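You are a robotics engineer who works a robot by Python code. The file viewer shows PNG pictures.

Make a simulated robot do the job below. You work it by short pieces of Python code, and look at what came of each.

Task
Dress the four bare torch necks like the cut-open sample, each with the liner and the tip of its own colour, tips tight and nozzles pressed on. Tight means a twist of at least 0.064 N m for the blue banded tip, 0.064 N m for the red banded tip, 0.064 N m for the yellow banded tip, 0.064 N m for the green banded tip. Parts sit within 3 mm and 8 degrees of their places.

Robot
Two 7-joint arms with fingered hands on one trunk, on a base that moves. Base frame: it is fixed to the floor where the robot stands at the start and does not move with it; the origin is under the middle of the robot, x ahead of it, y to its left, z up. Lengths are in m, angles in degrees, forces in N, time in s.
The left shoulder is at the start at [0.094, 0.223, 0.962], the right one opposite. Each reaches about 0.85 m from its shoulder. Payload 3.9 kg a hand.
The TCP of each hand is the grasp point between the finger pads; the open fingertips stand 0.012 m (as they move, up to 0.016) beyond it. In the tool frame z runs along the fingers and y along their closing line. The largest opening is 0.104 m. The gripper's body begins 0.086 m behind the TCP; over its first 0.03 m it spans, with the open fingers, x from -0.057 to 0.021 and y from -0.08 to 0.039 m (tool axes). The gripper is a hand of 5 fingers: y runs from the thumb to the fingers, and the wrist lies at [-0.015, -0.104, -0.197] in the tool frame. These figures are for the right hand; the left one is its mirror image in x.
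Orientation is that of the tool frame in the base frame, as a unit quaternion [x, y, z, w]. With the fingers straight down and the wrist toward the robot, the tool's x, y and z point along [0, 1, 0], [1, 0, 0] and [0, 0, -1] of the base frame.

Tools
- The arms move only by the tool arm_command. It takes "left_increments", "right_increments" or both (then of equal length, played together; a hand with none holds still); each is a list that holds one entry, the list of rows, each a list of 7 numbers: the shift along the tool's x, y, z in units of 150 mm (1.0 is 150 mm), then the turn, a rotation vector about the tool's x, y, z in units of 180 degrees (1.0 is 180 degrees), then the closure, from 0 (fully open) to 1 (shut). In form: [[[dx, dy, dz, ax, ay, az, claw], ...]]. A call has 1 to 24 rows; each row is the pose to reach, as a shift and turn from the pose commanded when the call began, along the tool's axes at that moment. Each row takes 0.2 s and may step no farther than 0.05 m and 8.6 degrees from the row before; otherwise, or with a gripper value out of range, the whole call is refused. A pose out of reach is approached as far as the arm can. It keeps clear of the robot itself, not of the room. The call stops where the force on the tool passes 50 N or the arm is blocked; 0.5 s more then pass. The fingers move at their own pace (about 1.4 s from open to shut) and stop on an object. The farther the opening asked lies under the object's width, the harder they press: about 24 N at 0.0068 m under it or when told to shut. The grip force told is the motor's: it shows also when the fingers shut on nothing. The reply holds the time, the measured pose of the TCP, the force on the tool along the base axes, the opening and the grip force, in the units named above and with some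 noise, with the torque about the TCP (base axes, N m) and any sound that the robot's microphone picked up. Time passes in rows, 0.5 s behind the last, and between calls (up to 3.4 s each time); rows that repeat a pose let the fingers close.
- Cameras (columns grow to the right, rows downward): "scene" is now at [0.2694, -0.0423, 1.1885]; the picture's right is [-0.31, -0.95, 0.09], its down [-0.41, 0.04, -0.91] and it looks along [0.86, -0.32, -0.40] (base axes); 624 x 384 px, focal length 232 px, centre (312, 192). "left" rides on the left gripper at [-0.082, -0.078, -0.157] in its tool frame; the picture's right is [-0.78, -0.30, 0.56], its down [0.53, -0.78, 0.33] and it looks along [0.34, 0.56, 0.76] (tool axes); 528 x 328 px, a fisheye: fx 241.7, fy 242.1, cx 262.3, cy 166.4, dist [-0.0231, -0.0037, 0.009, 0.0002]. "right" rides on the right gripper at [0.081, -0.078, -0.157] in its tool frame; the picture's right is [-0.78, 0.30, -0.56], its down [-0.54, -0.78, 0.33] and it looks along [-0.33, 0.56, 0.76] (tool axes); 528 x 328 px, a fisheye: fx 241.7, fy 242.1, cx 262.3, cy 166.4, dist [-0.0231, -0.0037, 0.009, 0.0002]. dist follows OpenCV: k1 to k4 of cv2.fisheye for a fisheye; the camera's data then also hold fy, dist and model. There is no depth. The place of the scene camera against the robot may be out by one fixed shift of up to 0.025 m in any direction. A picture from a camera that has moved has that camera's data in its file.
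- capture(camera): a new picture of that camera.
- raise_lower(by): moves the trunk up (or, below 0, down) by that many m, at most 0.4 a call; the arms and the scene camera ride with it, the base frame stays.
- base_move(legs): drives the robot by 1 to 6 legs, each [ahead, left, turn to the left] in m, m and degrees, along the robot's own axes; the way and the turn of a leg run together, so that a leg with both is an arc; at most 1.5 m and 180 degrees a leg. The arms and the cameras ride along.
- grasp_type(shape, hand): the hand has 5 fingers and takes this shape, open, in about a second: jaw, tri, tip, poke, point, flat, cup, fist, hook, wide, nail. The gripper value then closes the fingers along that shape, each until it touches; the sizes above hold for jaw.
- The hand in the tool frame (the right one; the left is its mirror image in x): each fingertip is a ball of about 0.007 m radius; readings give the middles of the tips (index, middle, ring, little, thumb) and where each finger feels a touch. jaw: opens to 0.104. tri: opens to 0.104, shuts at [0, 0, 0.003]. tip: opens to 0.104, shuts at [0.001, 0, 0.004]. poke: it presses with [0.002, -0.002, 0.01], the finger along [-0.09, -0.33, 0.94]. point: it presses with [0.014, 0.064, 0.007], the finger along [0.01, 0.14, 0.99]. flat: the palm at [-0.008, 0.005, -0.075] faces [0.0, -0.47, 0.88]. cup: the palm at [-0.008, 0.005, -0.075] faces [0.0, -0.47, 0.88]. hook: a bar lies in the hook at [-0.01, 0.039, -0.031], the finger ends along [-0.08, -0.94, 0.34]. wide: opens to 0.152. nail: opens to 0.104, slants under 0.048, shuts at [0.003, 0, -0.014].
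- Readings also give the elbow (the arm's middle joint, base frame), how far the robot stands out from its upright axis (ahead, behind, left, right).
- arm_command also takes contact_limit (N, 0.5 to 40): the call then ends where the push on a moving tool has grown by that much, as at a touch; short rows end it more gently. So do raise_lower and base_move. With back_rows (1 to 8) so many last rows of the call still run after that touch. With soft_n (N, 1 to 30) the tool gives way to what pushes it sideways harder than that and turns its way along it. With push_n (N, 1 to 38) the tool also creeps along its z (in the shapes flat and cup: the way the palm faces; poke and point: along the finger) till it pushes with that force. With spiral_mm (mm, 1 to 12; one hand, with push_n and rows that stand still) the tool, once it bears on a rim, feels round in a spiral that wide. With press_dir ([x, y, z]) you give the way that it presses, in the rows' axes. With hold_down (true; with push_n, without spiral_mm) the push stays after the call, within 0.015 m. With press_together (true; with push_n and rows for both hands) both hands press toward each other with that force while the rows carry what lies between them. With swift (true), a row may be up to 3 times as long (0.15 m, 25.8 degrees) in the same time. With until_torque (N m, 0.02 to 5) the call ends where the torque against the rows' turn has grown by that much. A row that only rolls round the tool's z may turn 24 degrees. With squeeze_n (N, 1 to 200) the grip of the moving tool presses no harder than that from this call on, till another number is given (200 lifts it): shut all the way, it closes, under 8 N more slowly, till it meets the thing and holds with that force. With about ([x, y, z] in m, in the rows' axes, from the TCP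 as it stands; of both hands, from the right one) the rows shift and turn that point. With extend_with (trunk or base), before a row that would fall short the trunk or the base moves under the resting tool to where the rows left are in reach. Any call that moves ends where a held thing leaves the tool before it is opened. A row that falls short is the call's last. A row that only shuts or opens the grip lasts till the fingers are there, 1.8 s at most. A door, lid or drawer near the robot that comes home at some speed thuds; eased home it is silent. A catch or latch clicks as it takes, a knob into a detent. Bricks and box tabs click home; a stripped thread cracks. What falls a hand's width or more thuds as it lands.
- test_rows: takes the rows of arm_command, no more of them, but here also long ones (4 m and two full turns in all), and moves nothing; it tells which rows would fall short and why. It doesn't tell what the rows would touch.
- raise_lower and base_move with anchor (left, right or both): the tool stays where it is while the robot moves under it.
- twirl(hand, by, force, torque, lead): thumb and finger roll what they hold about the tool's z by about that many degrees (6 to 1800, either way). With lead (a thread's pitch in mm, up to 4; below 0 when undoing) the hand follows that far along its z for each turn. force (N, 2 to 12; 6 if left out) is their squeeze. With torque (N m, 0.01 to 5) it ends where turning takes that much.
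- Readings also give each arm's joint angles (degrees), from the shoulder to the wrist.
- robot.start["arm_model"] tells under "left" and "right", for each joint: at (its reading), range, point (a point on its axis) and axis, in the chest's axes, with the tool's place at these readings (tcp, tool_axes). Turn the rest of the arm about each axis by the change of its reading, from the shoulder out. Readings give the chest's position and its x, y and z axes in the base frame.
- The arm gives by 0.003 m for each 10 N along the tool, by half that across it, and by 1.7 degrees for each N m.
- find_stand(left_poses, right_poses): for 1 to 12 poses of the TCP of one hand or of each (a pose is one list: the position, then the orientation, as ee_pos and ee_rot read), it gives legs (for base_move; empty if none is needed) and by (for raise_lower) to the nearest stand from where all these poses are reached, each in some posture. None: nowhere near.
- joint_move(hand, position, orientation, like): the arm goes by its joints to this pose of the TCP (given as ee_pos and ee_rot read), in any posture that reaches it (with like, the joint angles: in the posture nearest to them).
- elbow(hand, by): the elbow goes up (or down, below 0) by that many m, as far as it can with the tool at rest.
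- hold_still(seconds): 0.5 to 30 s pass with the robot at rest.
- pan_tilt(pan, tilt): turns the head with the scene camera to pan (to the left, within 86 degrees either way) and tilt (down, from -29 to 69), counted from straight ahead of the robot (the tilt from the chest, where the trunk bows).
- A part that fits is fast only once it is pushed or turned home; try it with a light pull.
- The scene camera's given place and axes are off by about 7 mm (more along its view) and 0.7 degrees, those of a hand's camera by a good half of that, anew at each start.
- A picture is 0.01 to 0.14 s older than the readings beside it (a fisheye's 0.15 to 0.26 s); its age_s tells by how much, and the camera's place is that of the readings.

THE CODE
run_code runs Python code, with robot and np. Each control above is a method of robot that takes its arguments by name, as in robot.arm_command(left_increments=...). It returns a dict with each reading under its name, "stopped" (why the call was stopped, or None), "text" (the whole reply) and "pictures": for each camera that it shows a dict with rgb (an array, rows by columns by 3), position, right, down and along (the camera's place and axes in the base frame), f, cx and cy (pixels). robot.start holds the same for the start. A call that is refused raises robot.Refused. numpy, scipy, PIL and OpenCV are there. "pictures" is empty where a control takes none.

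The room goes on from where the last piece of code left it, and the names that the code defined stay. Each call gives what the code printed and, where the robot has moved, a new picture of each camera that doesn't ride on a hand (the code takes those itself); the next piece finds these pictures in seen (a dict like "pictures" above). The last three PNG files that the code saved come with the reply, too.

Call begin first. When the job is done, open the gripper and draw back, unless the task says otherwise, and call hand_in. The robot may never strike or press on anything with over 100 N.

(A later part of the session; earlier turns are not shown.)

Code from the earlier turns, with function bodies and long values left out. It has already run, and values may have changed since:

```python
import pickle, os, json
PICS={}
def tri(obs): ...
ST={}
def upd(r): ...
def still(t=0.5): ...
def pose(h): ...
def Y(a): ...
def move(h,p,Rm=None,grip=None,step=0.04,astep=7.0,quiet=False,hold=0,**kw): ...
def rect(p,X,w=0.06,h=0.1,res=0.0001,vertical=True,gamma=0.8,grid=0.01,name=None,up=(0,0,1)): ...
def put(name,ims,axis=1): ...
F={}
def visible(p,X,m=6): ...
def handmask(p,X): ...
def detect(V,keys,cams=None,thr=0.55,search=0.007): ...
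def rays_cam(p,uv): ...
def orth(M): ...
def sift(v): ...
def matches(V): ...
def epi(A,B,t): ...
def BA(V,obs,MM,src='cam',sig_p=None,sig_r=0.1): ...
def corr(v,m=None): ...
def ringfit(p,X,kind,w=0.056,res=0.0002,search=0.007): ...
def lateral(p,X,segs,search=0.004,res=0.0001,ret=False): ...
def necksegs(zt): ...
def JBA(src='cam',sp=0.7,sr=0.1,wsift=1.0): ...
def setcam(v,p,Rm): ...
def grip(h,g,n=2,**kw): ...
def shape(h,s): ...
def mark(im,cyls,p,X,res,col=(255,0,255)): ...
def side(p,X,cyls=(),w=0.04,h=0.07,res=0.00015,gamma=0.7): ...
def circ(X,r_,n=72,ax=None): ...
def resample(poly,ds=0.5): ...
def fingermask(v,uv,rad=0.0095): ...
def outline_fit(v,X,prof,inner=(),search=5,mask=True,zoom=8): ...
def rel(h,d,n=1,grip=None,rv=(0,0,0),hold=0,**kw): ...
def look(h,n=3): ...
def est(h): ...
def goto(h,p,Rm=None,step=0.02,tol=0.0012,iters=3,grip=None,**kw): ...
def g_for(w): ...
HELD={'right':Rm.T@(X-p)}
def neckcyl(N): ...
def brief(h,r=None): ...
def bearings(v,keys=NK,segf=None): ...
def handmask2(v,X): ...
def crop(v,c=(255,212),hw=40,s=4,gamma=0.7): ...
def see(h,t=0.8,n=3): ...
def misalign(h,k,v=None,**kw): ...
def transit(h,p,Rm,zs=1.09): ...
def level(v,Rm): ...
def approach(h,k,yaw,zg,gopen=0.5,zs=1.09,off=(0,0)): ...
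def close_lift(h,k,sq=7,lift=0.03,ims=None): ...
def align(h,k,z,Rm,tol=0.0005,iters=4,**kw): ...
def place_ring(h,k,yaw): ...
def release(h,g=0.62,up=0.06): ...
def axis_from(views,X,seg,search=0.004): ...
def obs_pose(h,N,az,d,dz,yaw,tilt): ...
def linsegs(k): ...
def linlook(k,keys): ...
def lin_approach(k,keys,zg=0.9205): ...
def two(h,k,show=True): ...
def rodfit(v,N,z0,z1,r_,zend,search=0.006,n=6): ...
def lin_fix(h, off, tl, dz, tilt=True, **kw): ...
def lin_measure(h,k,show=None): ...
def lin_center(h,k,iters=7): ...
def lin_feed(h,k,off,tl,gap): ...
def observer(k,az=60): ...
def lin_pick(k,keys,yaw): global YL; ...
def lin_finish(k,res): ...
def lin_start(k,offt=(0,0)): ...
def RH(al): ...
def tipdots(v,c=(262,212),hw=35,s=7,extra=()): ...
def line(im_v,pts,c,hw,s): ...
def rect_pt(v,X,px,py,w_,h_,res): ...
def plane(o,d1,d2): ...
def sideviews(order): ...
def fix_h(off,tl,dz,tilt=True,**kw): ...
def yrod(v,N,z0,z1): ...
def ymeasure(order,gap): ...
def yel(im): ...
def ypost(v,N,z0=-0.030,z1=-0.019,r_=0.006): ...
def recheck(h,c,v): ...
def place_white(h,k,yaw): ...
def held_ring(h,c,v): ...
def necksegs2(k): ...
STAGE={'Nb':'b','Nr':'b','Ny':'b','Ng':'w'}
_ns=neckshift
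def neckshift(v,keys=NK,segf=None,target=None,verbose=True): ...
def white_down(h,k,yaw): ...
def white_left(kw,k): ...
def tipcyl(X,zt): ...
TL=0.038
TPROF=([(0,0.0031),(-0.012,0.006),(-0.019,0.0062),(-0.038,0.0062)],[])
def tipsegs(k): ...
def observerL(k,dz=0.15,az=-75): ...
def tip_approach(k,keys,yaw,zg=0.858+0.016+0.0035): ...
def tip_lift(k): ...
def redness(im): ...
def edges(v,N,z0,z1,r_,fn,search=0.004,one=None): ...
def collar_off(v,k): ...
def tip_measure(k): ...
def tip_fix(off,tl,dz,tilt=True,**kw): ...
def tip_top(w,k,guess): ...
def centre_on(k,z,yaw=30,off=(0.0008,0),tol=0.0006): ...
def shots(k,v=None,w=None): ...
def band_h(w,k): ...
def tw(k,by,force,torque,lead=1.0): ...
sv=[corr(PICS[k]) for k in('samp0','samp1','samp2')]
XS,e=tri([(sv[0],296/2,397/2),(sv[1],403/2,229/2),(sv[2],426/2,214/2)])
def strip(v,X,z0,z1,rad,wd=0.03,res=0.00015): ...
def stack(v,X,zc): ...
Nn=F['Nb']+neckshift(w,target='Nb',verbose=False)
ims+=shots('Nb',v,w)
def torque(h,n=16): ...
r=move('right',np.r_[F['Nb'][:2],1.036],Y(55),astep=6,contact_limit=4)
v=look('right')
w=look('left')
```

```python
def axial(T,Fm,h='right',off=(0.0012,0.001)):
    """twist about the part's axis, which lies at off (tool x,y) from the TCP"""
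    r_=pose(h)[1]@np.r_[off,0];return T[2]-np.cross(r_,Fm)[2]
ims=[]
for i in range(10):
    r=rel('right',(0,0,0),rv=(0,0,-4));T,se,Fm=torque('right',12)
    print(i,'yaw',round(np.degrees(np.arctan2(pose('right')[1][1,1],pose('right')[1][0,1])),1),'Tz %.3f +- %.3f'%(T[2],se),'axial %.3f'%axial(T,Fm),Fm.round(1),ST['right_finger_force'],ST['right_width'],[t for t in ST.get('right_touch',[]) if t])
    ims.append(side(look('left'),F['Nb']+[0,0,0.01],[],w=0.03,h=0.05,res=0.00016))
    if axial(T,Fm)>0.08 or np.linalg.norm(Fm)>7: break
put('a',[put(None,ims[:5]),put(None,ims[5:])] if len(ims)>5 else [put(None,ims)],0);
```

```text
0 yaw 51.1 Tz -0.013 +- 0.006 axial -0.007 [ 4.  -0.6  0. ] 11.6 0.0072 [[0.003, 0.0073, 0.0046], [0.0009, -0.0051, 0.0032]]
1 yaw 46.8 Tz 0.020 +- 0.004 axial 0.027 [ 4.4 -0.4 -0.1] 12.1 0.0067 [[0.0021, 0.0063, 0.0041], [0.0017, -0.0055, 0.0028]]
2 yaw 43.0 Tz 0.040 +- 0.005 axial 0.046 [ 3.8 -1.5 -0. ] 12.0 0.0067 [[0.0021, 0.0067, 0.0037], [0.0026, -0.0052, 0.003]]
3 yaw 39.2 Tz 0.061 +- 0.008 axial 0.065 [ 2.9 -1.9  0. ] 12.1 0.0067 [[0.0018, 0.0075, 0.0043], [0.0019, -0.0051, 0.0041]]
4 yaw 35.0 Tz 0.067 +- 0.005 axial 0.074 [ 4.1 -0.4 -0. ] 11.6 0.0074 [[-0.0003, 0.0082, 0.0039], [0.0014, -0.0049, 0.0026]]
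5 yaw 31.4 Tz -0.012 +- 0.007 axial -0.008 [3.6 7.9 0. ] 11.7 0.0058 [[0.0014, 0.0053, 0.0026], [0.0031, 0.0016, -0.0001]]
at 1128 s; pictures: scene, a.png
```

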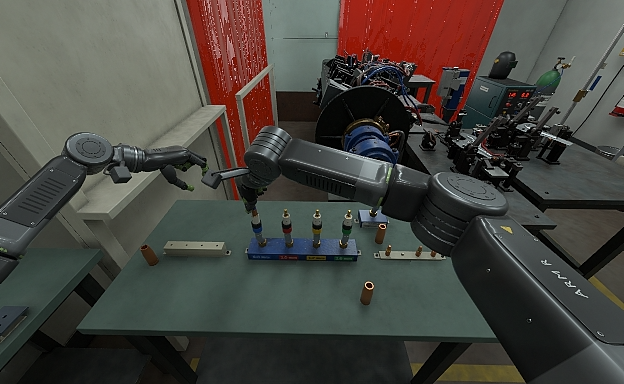

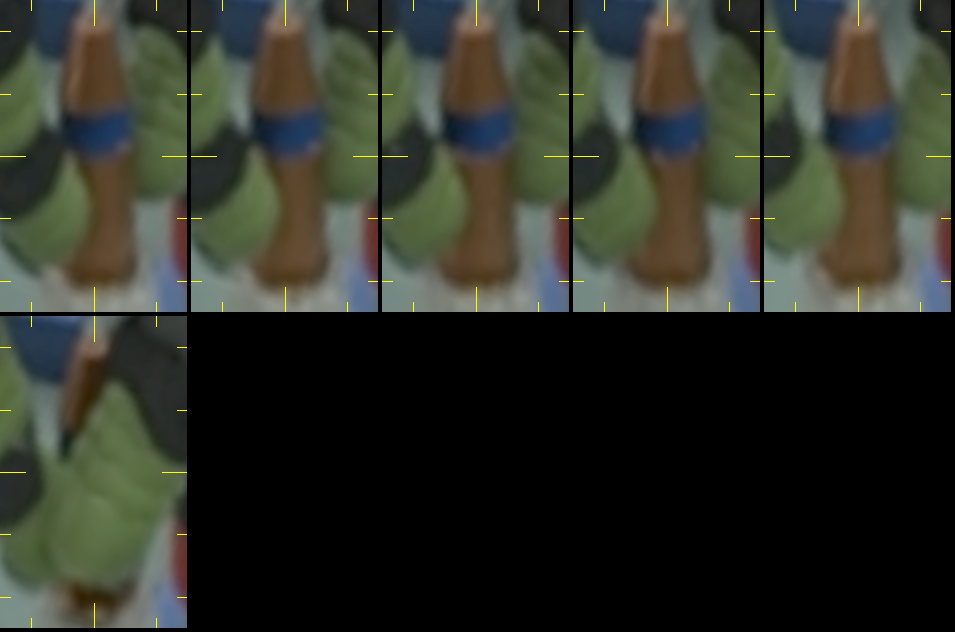

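```python
grip('right',0.7,2);print(brief('right'))
v,w=centre_on('Nb',F['Nb'][2]-0.0055+0.016,yaw=42,off=(0.0005,0));print(band_h(w,'Nb'))
v=see('right',0.5,10);w=look('left',10)
def hexview(x,k):
    N=F[k]+neckshift(x,target=k,verbose=False);im=rect(x,N+[0,0,0.006],0.022,0.04,0.00006,gamma=1.0,grid=0.005).astype(np.float32)
    return np.clip((im-30)*2.0,0,255).astype(np.uint8)
put('a',[hexview(v,'Nb'),hexview(w,'Nb')]);
for x in(v,w): d=F['Nb']-x['position'];print(np.degrees(np.arctan2(d[1],d[0])))
```

```text
right p=[ 0.7172 -0.1912  1.0361] tilt=0.4 yaw=31.4 F=[-0.5, -0.1, 0.0] w=0.0303 gf=0.1 stop=None
  to go (tool axes) [-4.5 -1.   0.1] [-0.2  0.2 10.5]
  to go (tool axes) [ 2.6  2.8 -0.1] [0.5 0.1 0.5]
  to go (tool axes) [ 0.8 -0.1 -0.2] [ 0.1 -0.4  0. ]
  to go (tool axes) [-0.6 -0.5  1.5] [ 0.1 -0.4  0. ]
  to go (tool axes) [-0.1  0.3 -0.8] [ 0.1 -0.4 -0. ]
(np.float64(16.66996370632671), np.float64(-30.900000000000002), np.float64(47.56996370632671))
-2.631490288015089
-75.38155572263837
at 1137 s; pictures: scene, a.png
```

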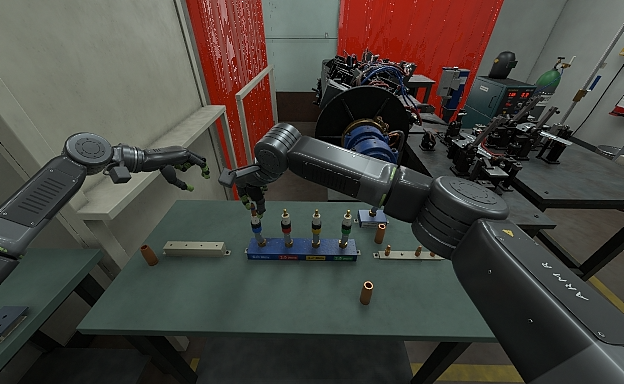

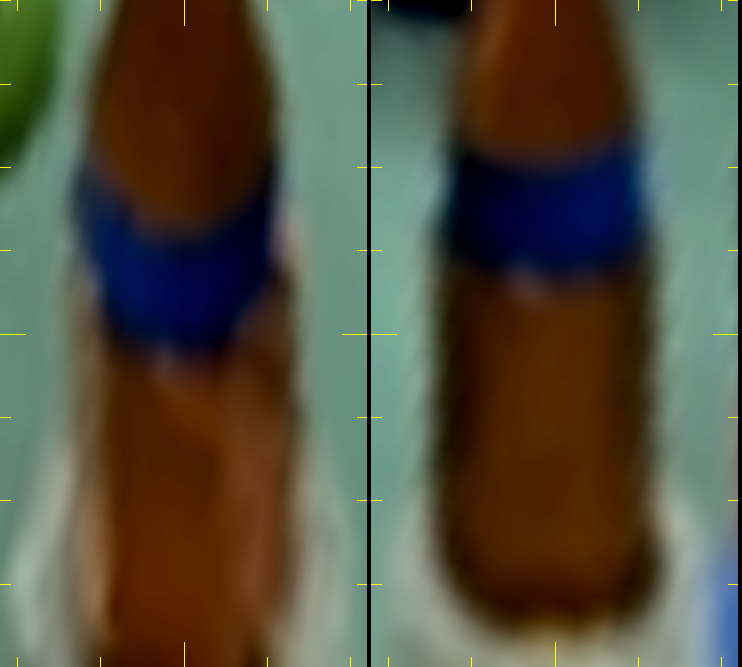

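```python
def yawof(h='right'): Rm=pose(h)[1];return float(np.degrees(np.arctan2(Rm[1,1],Rm[0,1])))
def tighten(k,yaw0,goal=0.09,sq=20,maxturn=13,zg=0.0105):
    h='right'
    v,w=centre_on(k,F[k][2]+zg,yaw=yaw0,off=(0.0003,0.0005),tol=0.0005)
    grip(h,0.82,1);grip(h,1.0,3,squeeze_n=sq);log=[];turned=0
    for i in range(10):
        T,se,Fm=torque(h,10);tc=[t for t in ST.get('right_touch',[]) if t];a=axial(T,Fm)
        print(' turned %.0f yaw %.1f Tz %.3f+-%.3f axial %.3f'%(turned,yawof(),T[2],se,a),'F tool',(pose(h)[1].T@Fm).round(1),ST['right_finger_force'],ST['right_width'],tc)
        log.append((turned,a,T[2]))
        if min(a,T[2])>goal-0.004:
            T,se,Fm=torque(h,16);a=axial(T,Fm);print('  confirm Tz %.3f+-%.3f axial %.3f'%(T[2],se,a));log.append((turned,a,T[2]))
            if min(a,T[2])>goal-0.012: break
        if np.linalg.norm(Fm)>9 or ST['right_width']<0.003 or (len(log)>2 and a<log[-2][1]-0.03): print('  slipping');break
        if turned>=maxturn-log[0][1]/0.009: print('  turn limit');break
        st=float(np.clip((goal-a)/0.010*0.8,1.5,5));rel(h,(0,0,0),rv=(0,0,-st));turned+=st
    im=shots(k,look(h),look('left'))
    grip(h,0.7,2);return log,im
log,ims=tighten('Nb',49)
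v=see('right',0.5,10);w=look('left',10);print(band_h(w,'Nb'),yawof());put('a',ims);put('b',[hexview(v,'Nb'),hexview(w,'Nb')]);
```

```text
to go (tool axes) [-0.  -0.2 -0.8] [ 0.1 -0.4  7. ]
  to go (tool axes) [0.4 0.2 0.4] [-0.1  0.1  0. ]
 turned 0 yaw 49.0 Tz 0.025+-0.008 axial 0.023 F tool [-0.4 -2.   0.1] 19.8 0.0104 [[0.001, 0.0075, 0.0027], [-0.0004, -0.0041, 0.002]]
 turned 5 yaw 43.9 Tz 0.085+-0.007 axial 0.084 F tool [-0.5 -1.  -0.1] 20.2 0.0102 [[0.0011, 0.0079, 0.0028], [0.0006, -0.0036, 0.0019]]
 turned 6 yaw 42.5 Tz 0.100+-0.006 axial 0.102 F tool [-2.8 -0.4  0.1] 20.0 0.0101 [[0.0006, 0.0083, 0.0031], [0.0017, -0.005, 0.0021]]
  confirm Tz 0.100+-0.006 axial 0.102
(np.float64(16.56230131350965), np.float64(-31.0), np.float64(47.56230131350965)) 42.45909066882189
at 1169 s; pictures: scene, a.png, b.png
```

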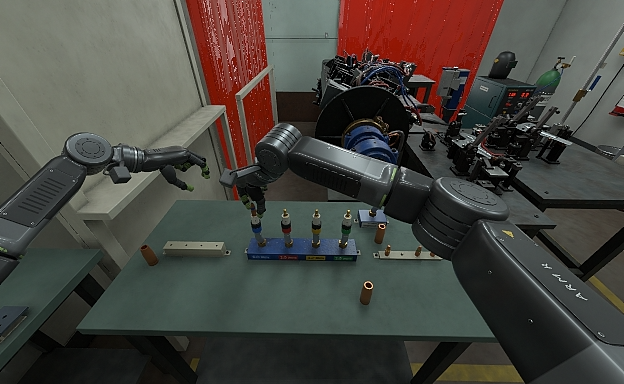

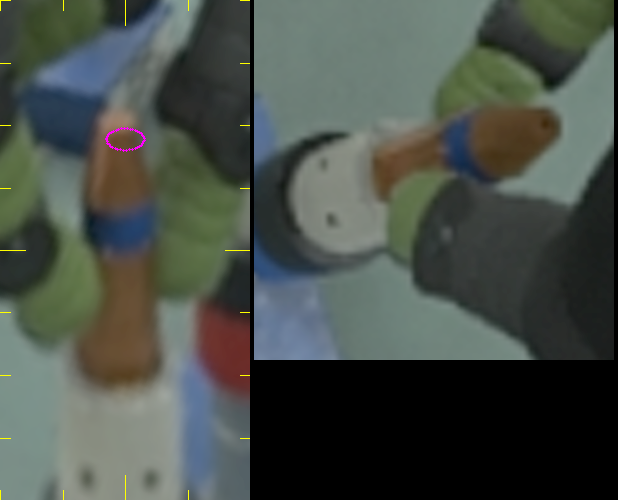

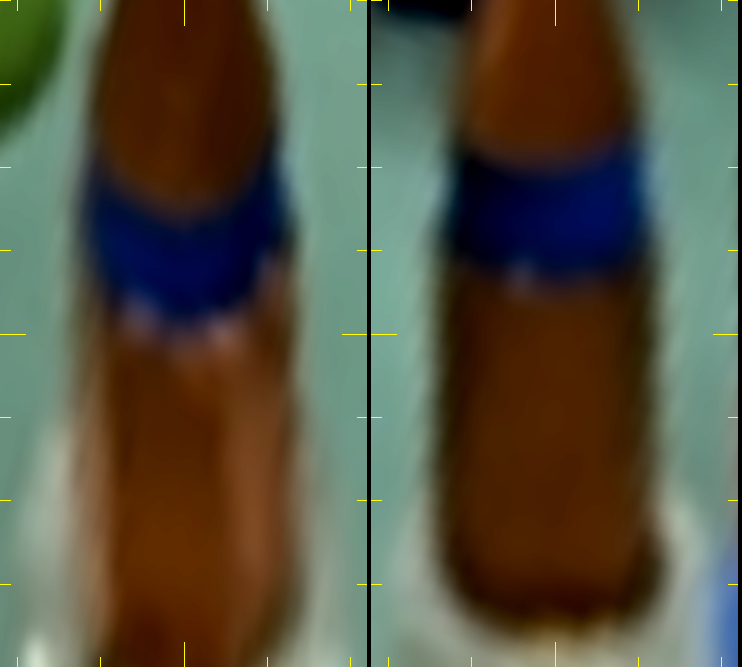

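```python
rel('right',(0,0,0.07),n=5);STAGE['Nb']='t'
def tip_approach(k,keys,yaw,zg=0.858+0.016+0.0035):
    h='right';Rm=Y(yaw);o=Rm@np.array([0.0,0,0])
    transit(h,F[k]+[0,0,0.018],Rm,zs=1.11)
    for it in range(6):
        v=see(h);s=_ns(v,keys,tipsegs,k,False);X2,sc,im=outline_fit(v,F[k],*TPROF,search=4);X=(F[k]+s+X2)/2 if len(keys)>1 else X2
        d=np.r_[X[:2],zg]-o-v['tool'][0];print('  rows',(s*1000).round(1),'outline',((X2-F[k])*1000).round(1),'left (tool axes)',(Rm.T@d*1000).round(1))
        if np.linalg.norm(d[:2])<0.0006 and abs(d[2])<0.0012 or it==5: break
        rv=level(v,Rm);rv=rv if np.linalg.norm(rv)>0.5 else np.zeros(3)
        r=rel(h,d,n=int(abs(d[2])/0.005)+1,rv=rv,grip=0.66,contact_limit=3)
        if r['stopped']: raise RuntimeError(r['stopped'])
    return v,im
grip('right',0.62)
v,im=tip_approach('Tr',['Ty','Tg','Tr'],20);put('b',[im])
observerL('Nr',dz=0.165)
v=see('right');X2,sc,im=outline_fit(v,F['Tr'],*TPROF,search=4);print(v['tool'][1].T@(X2-v['tool'][0]))
tip_lift('Tr')
```

```text
rows [-0.1 -0.   0. ] outline [ 0.2 -0.1  0. ] left (tool axes) [-0.4  2.3 38.9]
  rows [-0.3  0.5  0. ] outline [-0.   0.5  0. ] left (tool axes) [ 1.4 -1.2 -0.4]
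  rows [0.1 0.8 0. ] outline [0.1 0.3 0. ] left (tool axes) [ 0.3 -0.  -0.2]
left p=[ 0.8094 -0.12    1.0815] tilt=24.1 yaw=-50.3 F=[-0.3, -0.3, 0.2] w=0.0342 gf=0.1 stop=None [63.3, 45.4, -43.0, 79.8, 89.6, -54.6, -26.4]
[-0.0001 -0.0001 -0.0182]
right p=[ 0.674  -0.6988  0.8767] tilt=0.2 yaw=20.1 F=[0.2, -0.8, 0.7] w=0.0171 gf=6.7 stop=None [0.08, 0.1, 0.59] [[0.0011, 0.0068, 0.003], None, None, None, [0.001, -0.0056, 0.0018]]
right p=[ 0.6727 -0.7013  0.9132] tilt=0.1 yaw=20.1 F=[0.6, -0.4, 0.3] w=0.0171 gf=7.1 stop=None [[0.0012, 0.0071, 0.0022], None, None, None, [0.0013, -0.0046, 0.0026]]
held [  0.4  -1.  -18.6]
at 1193 s; pictures: scene, b.png, a.png
```

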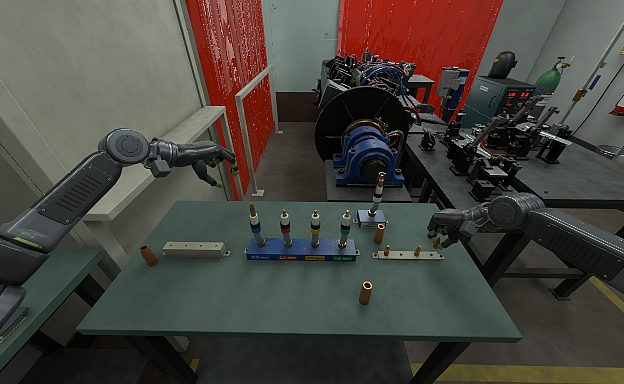

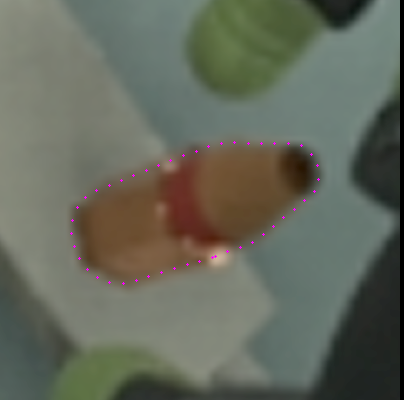

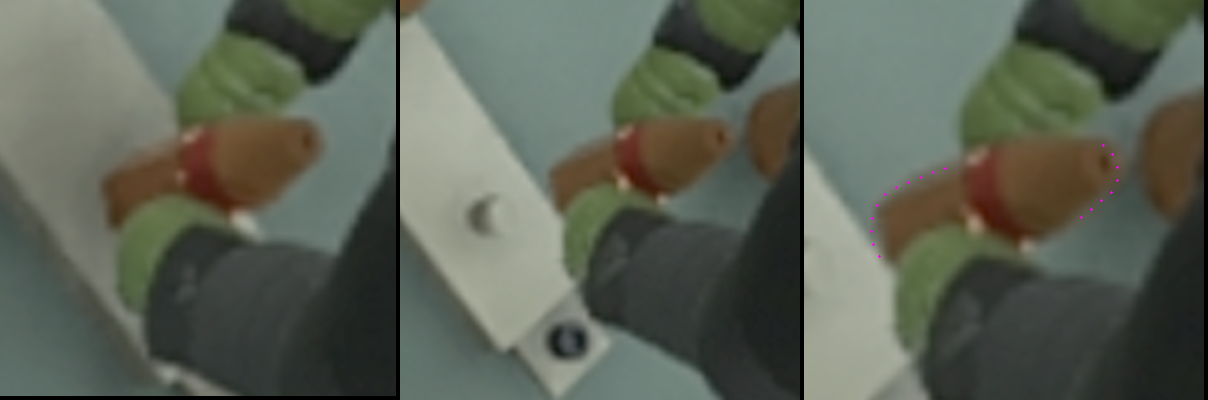

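```python
def tip_over(k):
    h='right';N=F[k];Rm=Y(30);HELD[h][:2]=(0.001,0.0)
    transit(h,np.r_[N[:2],N[2]+0.011+0.006+TL]-Rm@HELD[h],Rm,zs=1.10)
    off,tl,gap,ims=tip_measure(k)
    tip_fix(np.clip(off,-0.004,0.004),tl,0.0135-gap,tilt=False)
    off,tl,gap,ims2=tip_measure(k);put('a',ims+ims2);return off,tl,gap
off,tl,gap=tip_over('Nr')
```

```text
right top 1.5 bottom 2.9 collar 1.3 diffuser 1.6
    left top 0.0 bottom 0.5 collar 1.5 diffuser 0.1
 bottom off [ 0.14 -1.97] lean [0.2 2.8] bottom over stud top 16.5 0.0169 6.9
    right top -0.6 bottom 0.6 collar 0.6 diffuser 1.0
    left top -1.4 bottom -0.5 collar 1.5 diffuser -0.0
 bottom off [ 0.71 -0.45] lean [1.2 2.3] bottom over stud top 14.1 0.0169 7.0
at 1200 s; pictures: scene, a.png
```

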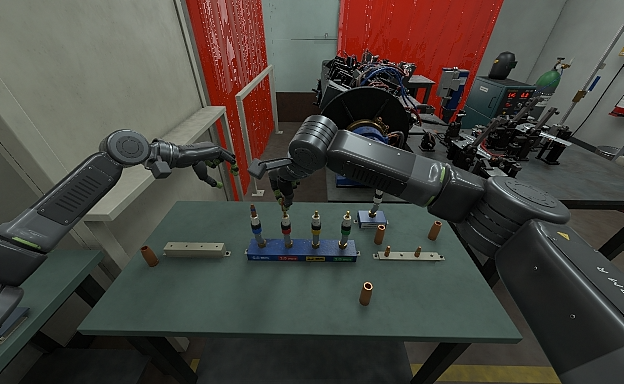

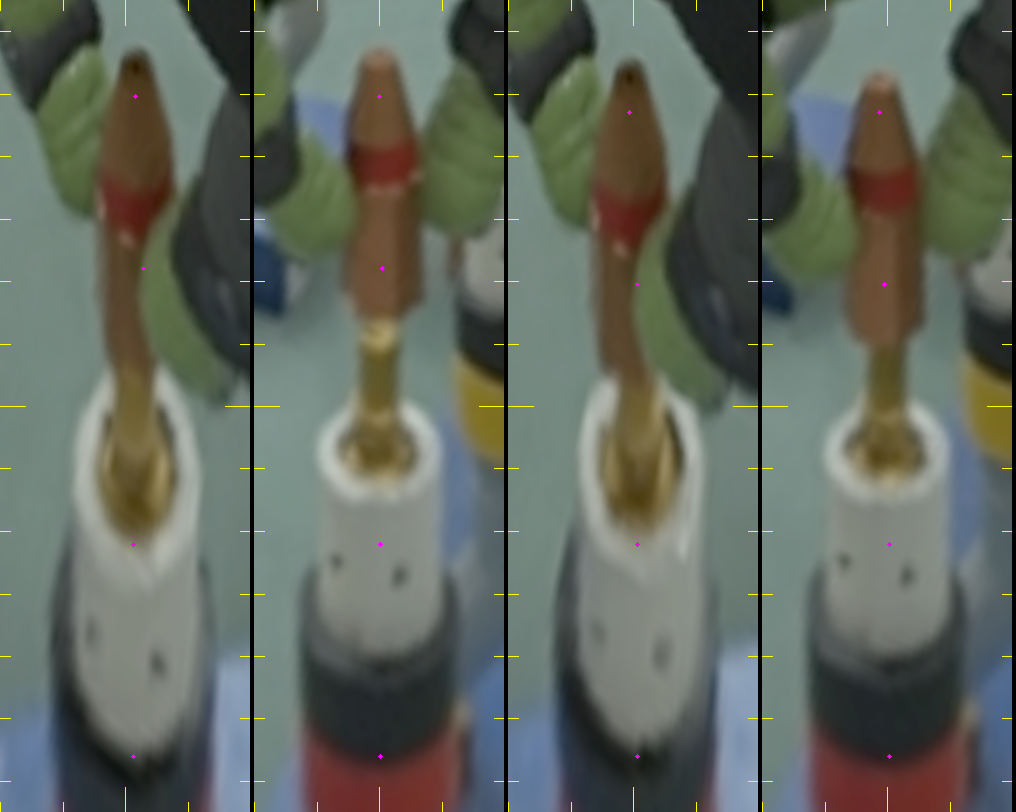

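```python
def tip_down(k,off):
    h='right'
    r=rel(h,np.r_[-off*0.6,-0.022],n=15,contact_limit=2.5);print(brief(h)[:150])
    off,tl,gap,ims=tip_measure(k);print(ST['right_mean force']);return gap,ims
gap,ims=tip_down('Nr',off)
if gap<0:
    grip('right',0.76,2)
    v,w=centre_on('Nr',F['Nr'][2]+0.0165,yaw=45,off=(0.0005,0.0003));print('band',np.round(band_h(w,'Nr'),2));ims+=shots('Nr',v,w)[:1]
    r,v,w=tw('Nr',1080,6,0.03,1.1);ims+=shots('Nr',v,w)
put('a',ims);
```

```text
right p=[ 0.7094 -0.2724  1.0431] tilt=0.2 yaw=30.1 F=[-0.2, -1.1, 0.9] w=0.0144 gf=7.2 stop=stopped in row 13 (right hand): the force on the tool cha
    right top -1.2 bottom 1.6 collar 0.9 diffuser 1.4
    left top -2.9 bottom -0.1 collar 1.5 diffuser -0.0
 bottom off [ 0.04 -1.32] lean [4.8 4.7] bottom over stud top -1.9 0.0144 6.8
[-0.18, -0.96, 1.03]
  to go (tool axes) [-1.4 -1.1  0.7] [ 0.1  0.2 14.9]
  to go (tool axes) [ 0.  -0.2  0.8] [ 0.1  0.  -0.1]
band [ 22.42 -29.8   52.22]
twirl 1080 6 0.03 -> None ['fingers rolled: 1084.0', 'strokes: 23'] z 1.0398 meanF [1.24, 0.84, 0.25]
  band [ 17.95 -29.8   47.75]
at 1257 s; pictures: scene, a.png
```

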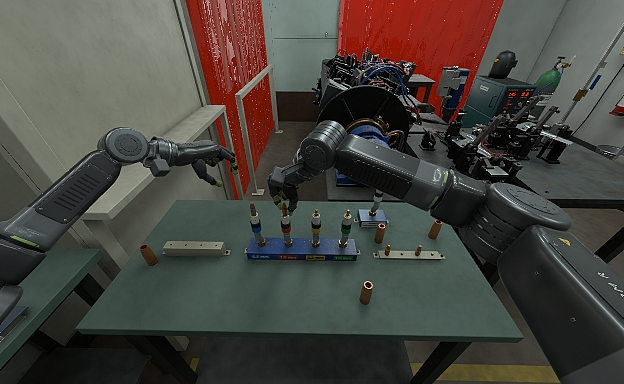

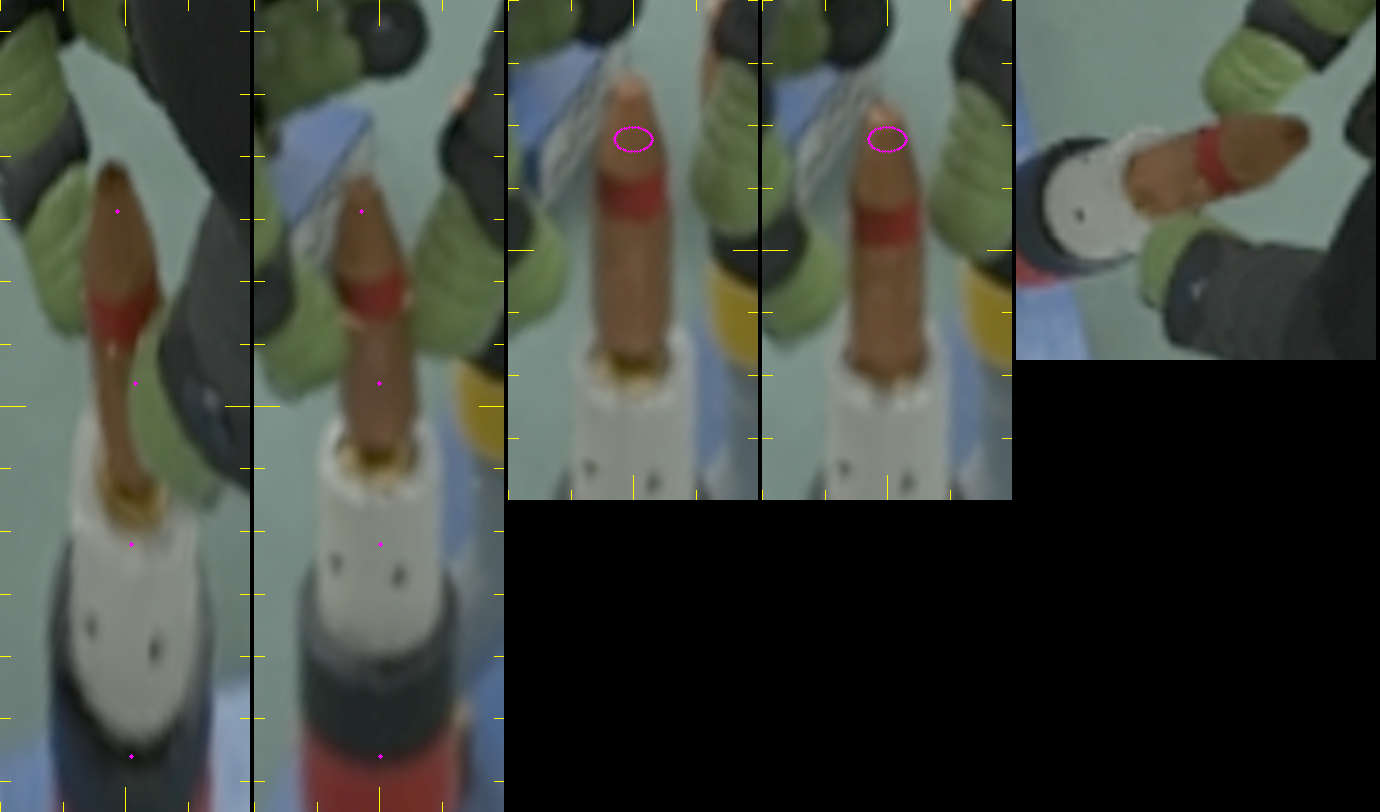

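```python
v=look('right',8);w=look('left',8);ims=[hexview(v,'Nr'),hexview(w,'Nr')]
r,v,w=tw('Nr',90,6,0.03,1.25);print(brief('right'))
v=look('right',8);w=look('left',8);ims+=[hexview(v,'Nr'),hexview(w,'Nr')];put('a',ims)
for x in(v,w): d=F['Nr']-x['position'];print(np.degrees(np.arctan2(d[1],d[0])))
```

```text
twirl 90 6 0.03 -> the twist at the wrist rose to the torque asked for ['fingers rolled: 89.0', 'strokes: 3', 'stopped: the twist at the wrist rose to the torque asked for'] z 1.0396 meanF [0.54, 0.28, 0.08]
  band [ 17.61 -29.9   47.51]
right p=[ 0.7109 -0.2733  1.0394] tilt=0.2 yaw=45.1 F=[0.4, 0.5, 0.3] w=0.0196 gf=0.0 stop=None
-0.0847739765125518
-75.15224226756315
at 1266 s; pictures: scene, a.png
```

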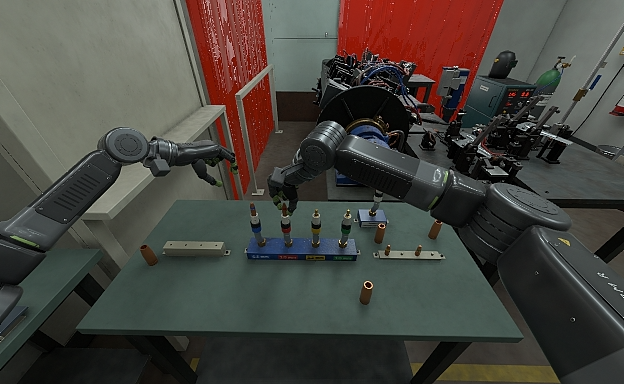

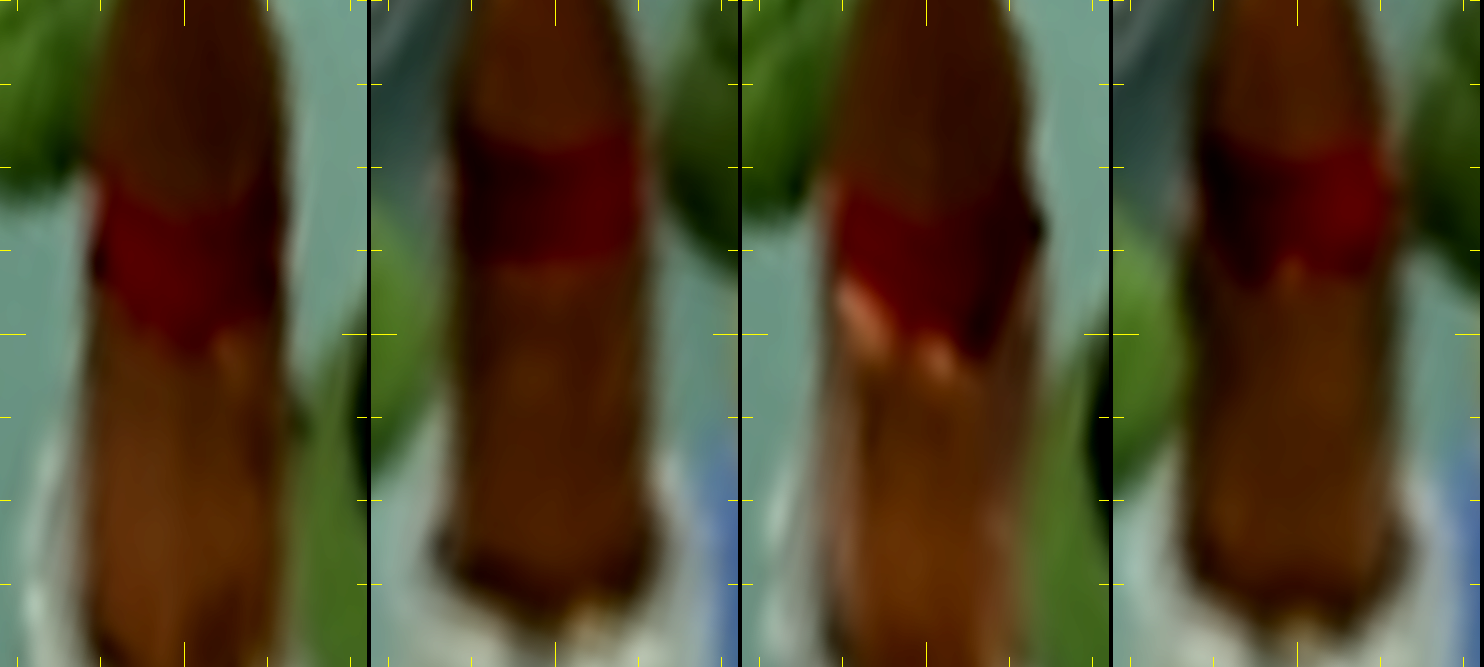

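```python
grip('right',0.72,1)
log,ims=tighten('Nr',58,maxturn=45)
v=see('right',0.5,8);w=look('left',8);print(band_h(w,'Nr'),yawof());put('a',ims);put('b',[hexview(v,'Nr'),hexview(w,'Nr')]);
```

```text
to go (tool axes) [-0.3 -0.3  3.4] [-0.  -0.  12.9]
  to go (tool axes) [ 0.1 -0.2 -0.7] [-0.  -0.1  0. ]
 turned 0 yaw 57.8 Tz -0.023+-0.005 axial -0.020 F tool [-0.9  1.4  0.2] 19.9 0.0054 [[0.0026, 0.0062, 0.0039], [0.0001, -0.0054, 0.0023]]
 turned 5 yaw 52.9 Tz 0.035+-0.004 axial 0.036 F tool [-0.3  0.5 -0. ] 20.3 0.0054 [[0.0012, 0.0059, 0.0039], [0.0013, -0.0066, 0.0031]]
 turned 9 yaw 48.8 Tz 0.045+-0.006 axial 0.050 F tool [-0.8  3.2 -0. ] 19.9 0.0054 [[0.001, 0.0062, 0.0042], [0.0005, -0.007, 0.0017]]
 turned 13 yaw 45.3 Tz 0.060+-0.004 axial 0.066 F tool [-1.1  4.  -0. ] 19.7 0.0054 [[0.0002, 0.0064, 0.0044], [0.0008, -0.006, 0.0018]]
 turned 14 yaw 43.5 Tz 0.054+-0.009 axial 0.058 F tool [-0.9  2.6 -0.1] 19.5 0.0049 [[0.0011, 0.0064, 0.0049], [-0.0001, -0.0064, 0.003]]
 turned 17 yaw 41.0 Tz 0.077+-0.006 axial 0.081 F tool [-0.2  3.5  0.2] 20.2 0.0048 [[0.0011, 0.0058, 0.0041], [0.0006, -0.006, 0.0025]]
 turned 19 yaw 39.3 Tz 0.090+-0.006 axial 0.094 F tool [-1.3  2.2  0. ] 19.7 0.0048 [[0.0013, 0.0056, 0.0044], [0.0006, -0.0063, 0.0018]]
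  confirm Tz 0.084+-0.006 axial 0.088
(np.float64(16.73316084814155), np.float64(-30.7), np.float64(47.43316084814155)) 39.433026840159044
at 1323 s; pictures: scene, a.png, b.png
```

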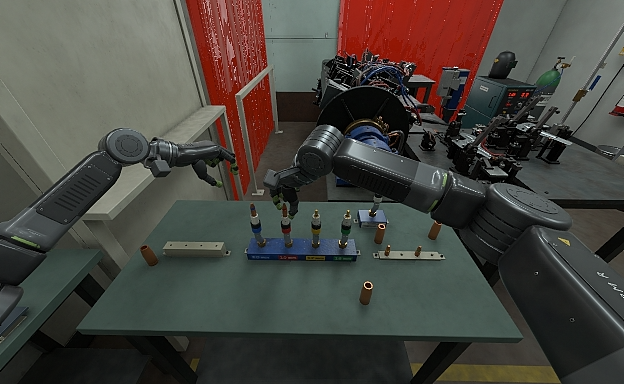

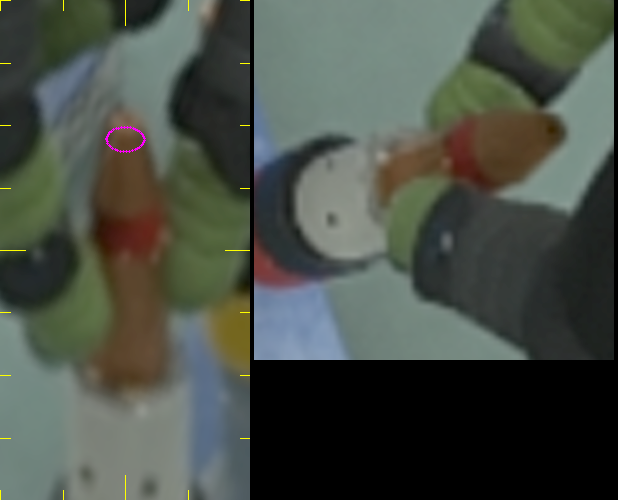

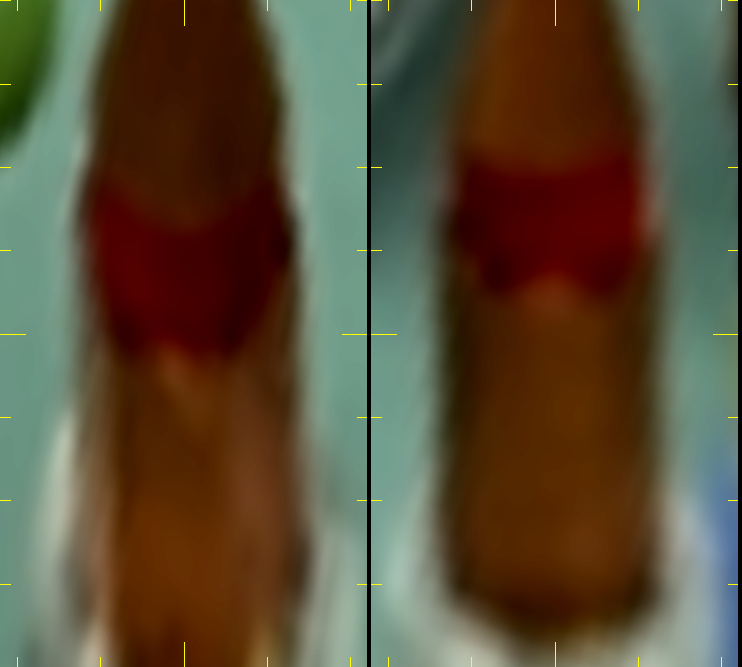

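```python
rel('right',(0,0,0.07),n=5);STAGE['Nr']='t'
grip('right',0.62)
v,im=tip_approach('Tg',['Ty','Tg'],10)
tip_lift('Tg');os.replace('a.png','b.png')
observerL('Ng',dz=0.17)
if ST['right_touch'][0] and ST['right_touch'][4] and np.linalg.norm(HELD['right'][:2])<0.004:
    off,tl,gap=tip_over('Ng')
```

```text
rows [0.7 0.1 0. ] outline [0.3 0.5 0. ] left (tool axes) [-0.7 -0.6 37.2]
  rows [1. 0. 0.] outline [ 0.9 -0.1  0. ] left (tool axes) [1.2 0.2 1. ]
  rows [-0.5 -0.3  0. ] outline [-1.2 -0.   0. ] left (tool axes) [-0.5 -0.2 -0.3]
right p=[ 0.677  -0.6546  0.8773] tilt=0.3 yaw=10.0 F=[0.3, 0.0, 1.7] w=0.0137 gf=7.0 stop=None [0.37, 0.19, 0.69] [[0.0009, 0.006, 0.003], None, None, None, [0.0012, -0.0052, 0.0021]]
right p=[ 0.678  -0.6552  0.9118] tilt=0.4 yaw=9.9 F=[0.4, 0.2, -0.4] w=0.0139 gf=6.9 stop=None [[0.0009, 0.0054, 0.0033], None, None, None, [0.0014, -0.006, 0.0019]]
held [ -0.1  -1.2 -18.4]
left p=[ 0.7909 -0.2786  1.087 ] tilt=24.0 yaw=-49.9 F=[0.4, 0.2, 0.9] w=0.0342 gf=0.0 stop=None [69.1, 31.7, -53.4, 86.0, 68.3, -50.9, 0.0]
    right top 0.3 bottom 1.0 collar -0.9 diffuser -1.0
    left top -1.0 bottom -0.3 collar -0.6 diffuser -2.3
 bottom off [-0.17 -2.06] lean [1.2 1.1] bottom over stud top 18.4 0.0139 6.8
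    right top -0.4 bottom 0.5 collar 0.5 diffuser 0.5
    left top -3.8 bottom -1.4 collar -0.7 diffuser -2.3
 bottom off [ 0.06 -0.2 ] lean [5.  0.5] bottom over stud top 14.0 0.0138 6.3
at 1350 s; pictures: scene, b.png, a.png
```

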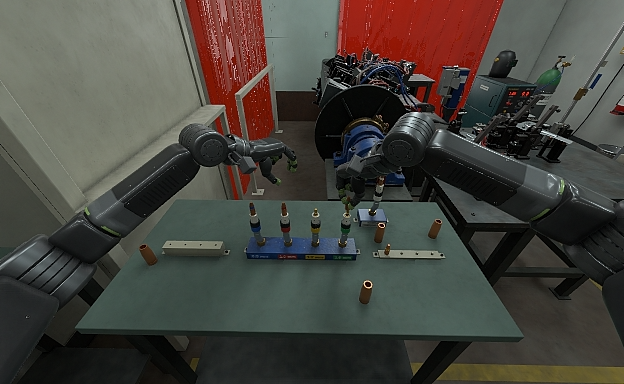

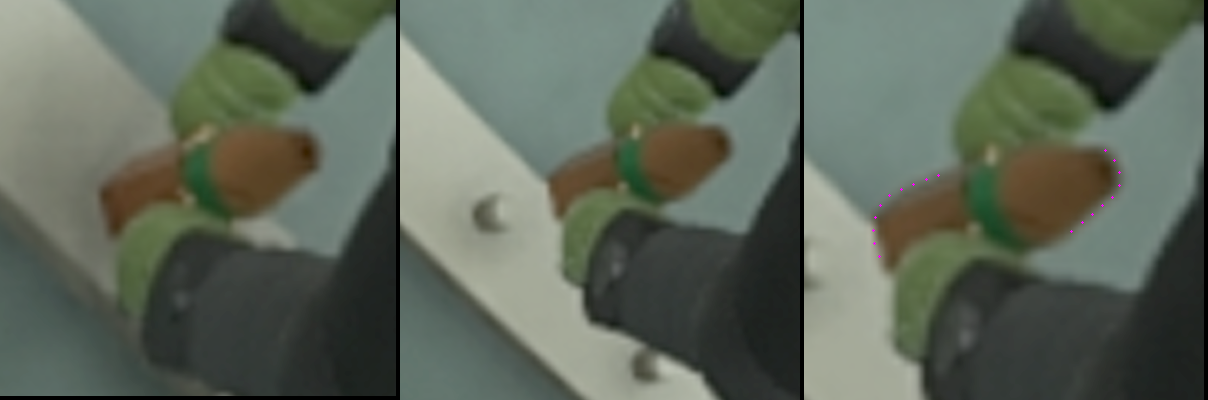

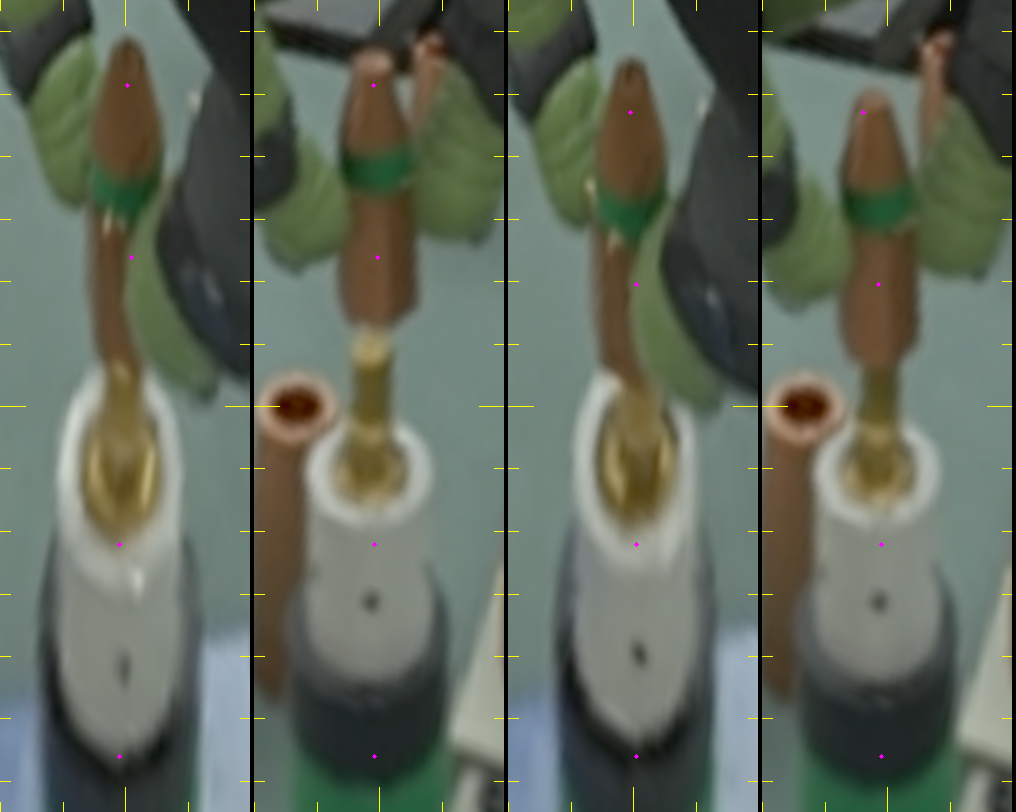

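```python
def run_down(k,ims):
    grip('right',0.76,2)
    v,w=centre_on(k,F[k][2]+0.0165,yaw=45,off=(0.0005,0.0003));b0=band_h(w,k);print('band',np.round(b0,2));ims+=shots(k,v,w)[:1]
    r,v,w=tw(k,900,6,0.03,1.25)
    for i in range(6):
        if r['stopped']: break
        left=band_h(w,k)[2]-47.5
        r,v,w=tw(k,int(np.clip(left/1.5*360,90,400)),6,0.03,1.25)
    print(brief('right'));ims+=shots(k,v,w);put('a',ims)
    if abs(yawof()-45)<3:
        v=look('right',8);w=look('left',8);put('b',[hexview(v,k),hexview(w,k)]);d=F[k]-v['position'];print('own azimuth',np.degrees(np.arctan2(d[1],d[0])))
gap,ims=tip_down('Ng',np.array([-0.0002,0.0009]))
if gap<0: run_down('Ng',ims)
else: put('a',ims)
```

```text
right p=[ 0.693  -0.4323  1.0438] tilt=0.1 yaw=30.4 F=[0.5, 0.2, 1.3] w=0.0111 gf=7.1 stop=stopped in row 14 (right hand): the force on the tool chang
    right top 0.2 bottom 0.5 collar -0.1 diffuser -0.3
    left top -3.1 bottom -1.5 collar -0.6 diffuser -2.4
 bottom off [ 0.29 -0.76] lean [ 3.6 -0.5] bottom over stud top -0.4 0.0111 6.5
[-0.72, -0.07, 0.71]
  to go (tool axes) [-0.4 -1.7  2.4] [-0.1 -0.1 14.6]
  to go (tool axes) [ 0.2  0.8 -1.1] [0.  0.2 0.4]
  to go (tool axes) [-0.2  0.1  0.1] [0.  0.2 0.3]
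band [ 20.16 -33.4   53.56]
twirl 900 6 0.03 -> None ['fingers rolled: 910.0', 'strokes: 20'] z 1.0384 meanF [0.44, 0.36, -0.08]
  band [ 16.27 -33.4   49.67]
twirl 400 6 0.03 -> the twist at the wrist rose to the torque asked for ['fingers rolled: 312.0', 'strokes: 7', 'stopped: the twist at the wrist rose to the torque asked for'] z 1.0378 meanF [0.64, 0.27, 0.03]
  band [ 15.2 -33.5  48.7]
right p=[ 0.693  -0.4332  1.0379] tilt=0.3 yaw=44.6 F=[0.1, -0.4, 0.1] w=0.0169 gf=0.1 stop=None
own azimuth -0.4772256000661223
at 1420 s; pictures: scene, a.png, b.png
```

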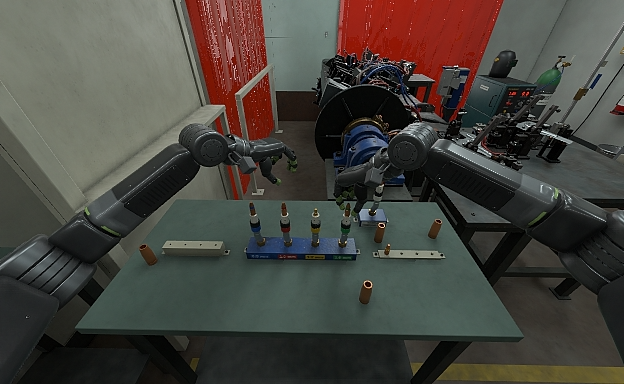

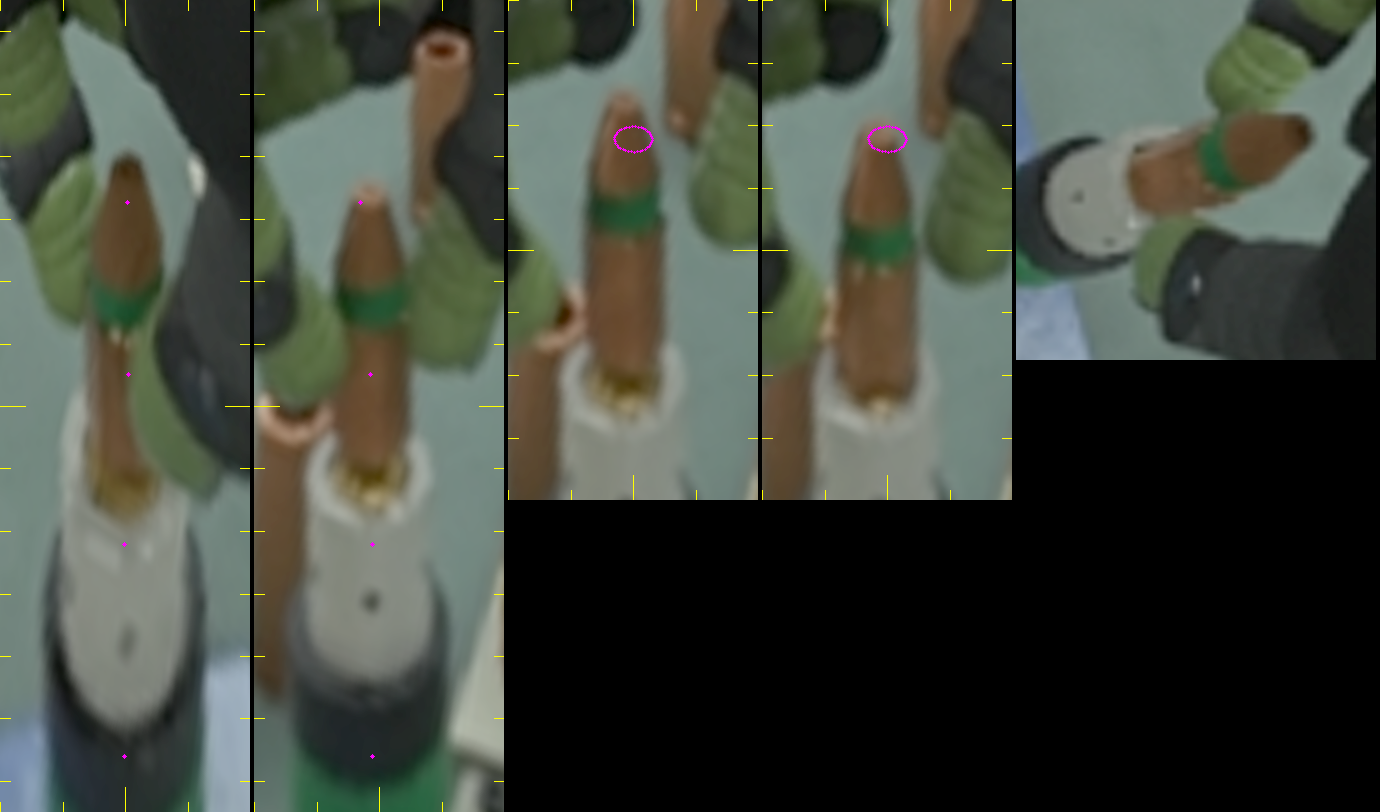

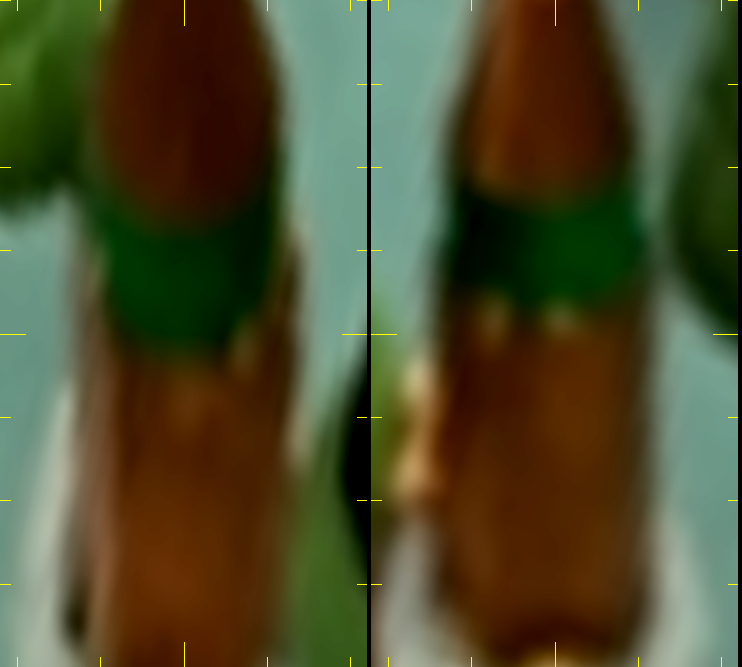

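```python
grip('right',0.72,1)
log,ims=tighten('Ng',55,maxturn=45)
v=see('right',0.5,8);w=look('left',8);print(band_h(w,'Ng'),yawof());put('a',ims);
```

```text
to go (tool axes) [ 0.4 -0.2  2.5] [-0.   0.2 10.4]
  to go (tool axes) [-0.1 -0.  -1.1] [ 0.1  0.1 -0.2]
  to go (tool axes) [-0.9 -0.4  0.1] [-0.   0.1 -0.3]
  to go (tool axes) [ 0.6 -0.  -0.7] [-0.   0.1 -0.2]
  to go (tool axes) [-0.4  0.5 -0.4] [ 0.   0.1 -0.3]
 turned 0 yaw 55.2 Tz -0.016+-0.007 axial -0.013 F tool [-0.8  1.6 -0.2] 19.8 0.012 [[0.0009, 0.0074, 0.0029], [0.0014, -0.0047, 0.0023]]
 turned 5 yaw 50.0 Tz 0.013+-0.005 axial 0.012 F tool [ 1.5  0.1 -0. ] 19.7 0.0123 [[0.0009, 0.0085, 0.0028], [0.0012, -0.006, 0.0017]]
 turned 10 yaw 45.2 Tz 0.060+-0.006 axial 0.059 F tool [ 1.4 -0.1 -0.2] 20.5 0.0123 [[0.0011, 0.0069, 0.0026], [0.0012, -0.0045, 0.0025]]
 turned 13 yaw 43.0 Tz 0.081+-0.006 axial 0.081 F tool [ 0.4 -0.1 -0.6] 20.3 0.0122 [[0.0007, 0.0067, 0.002], [0.0014, -0.0048, 0.0018]]
 turned 14 yaw 41.1 Tz 0.040+-0.007 axial 0.043 F tool [-2.1  0.4 -0.5] 20.4 0.0122 [[0.0028, 0.007, 0.0029], [0.0036, -0.0053, 0.001]]
  slipping
(np.float64(14.736527365629861), np.float64(-34.1), np.float64(48.836527365629856)) 40.97009295931283
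at 1460 s; pictures: scene, a.png
```

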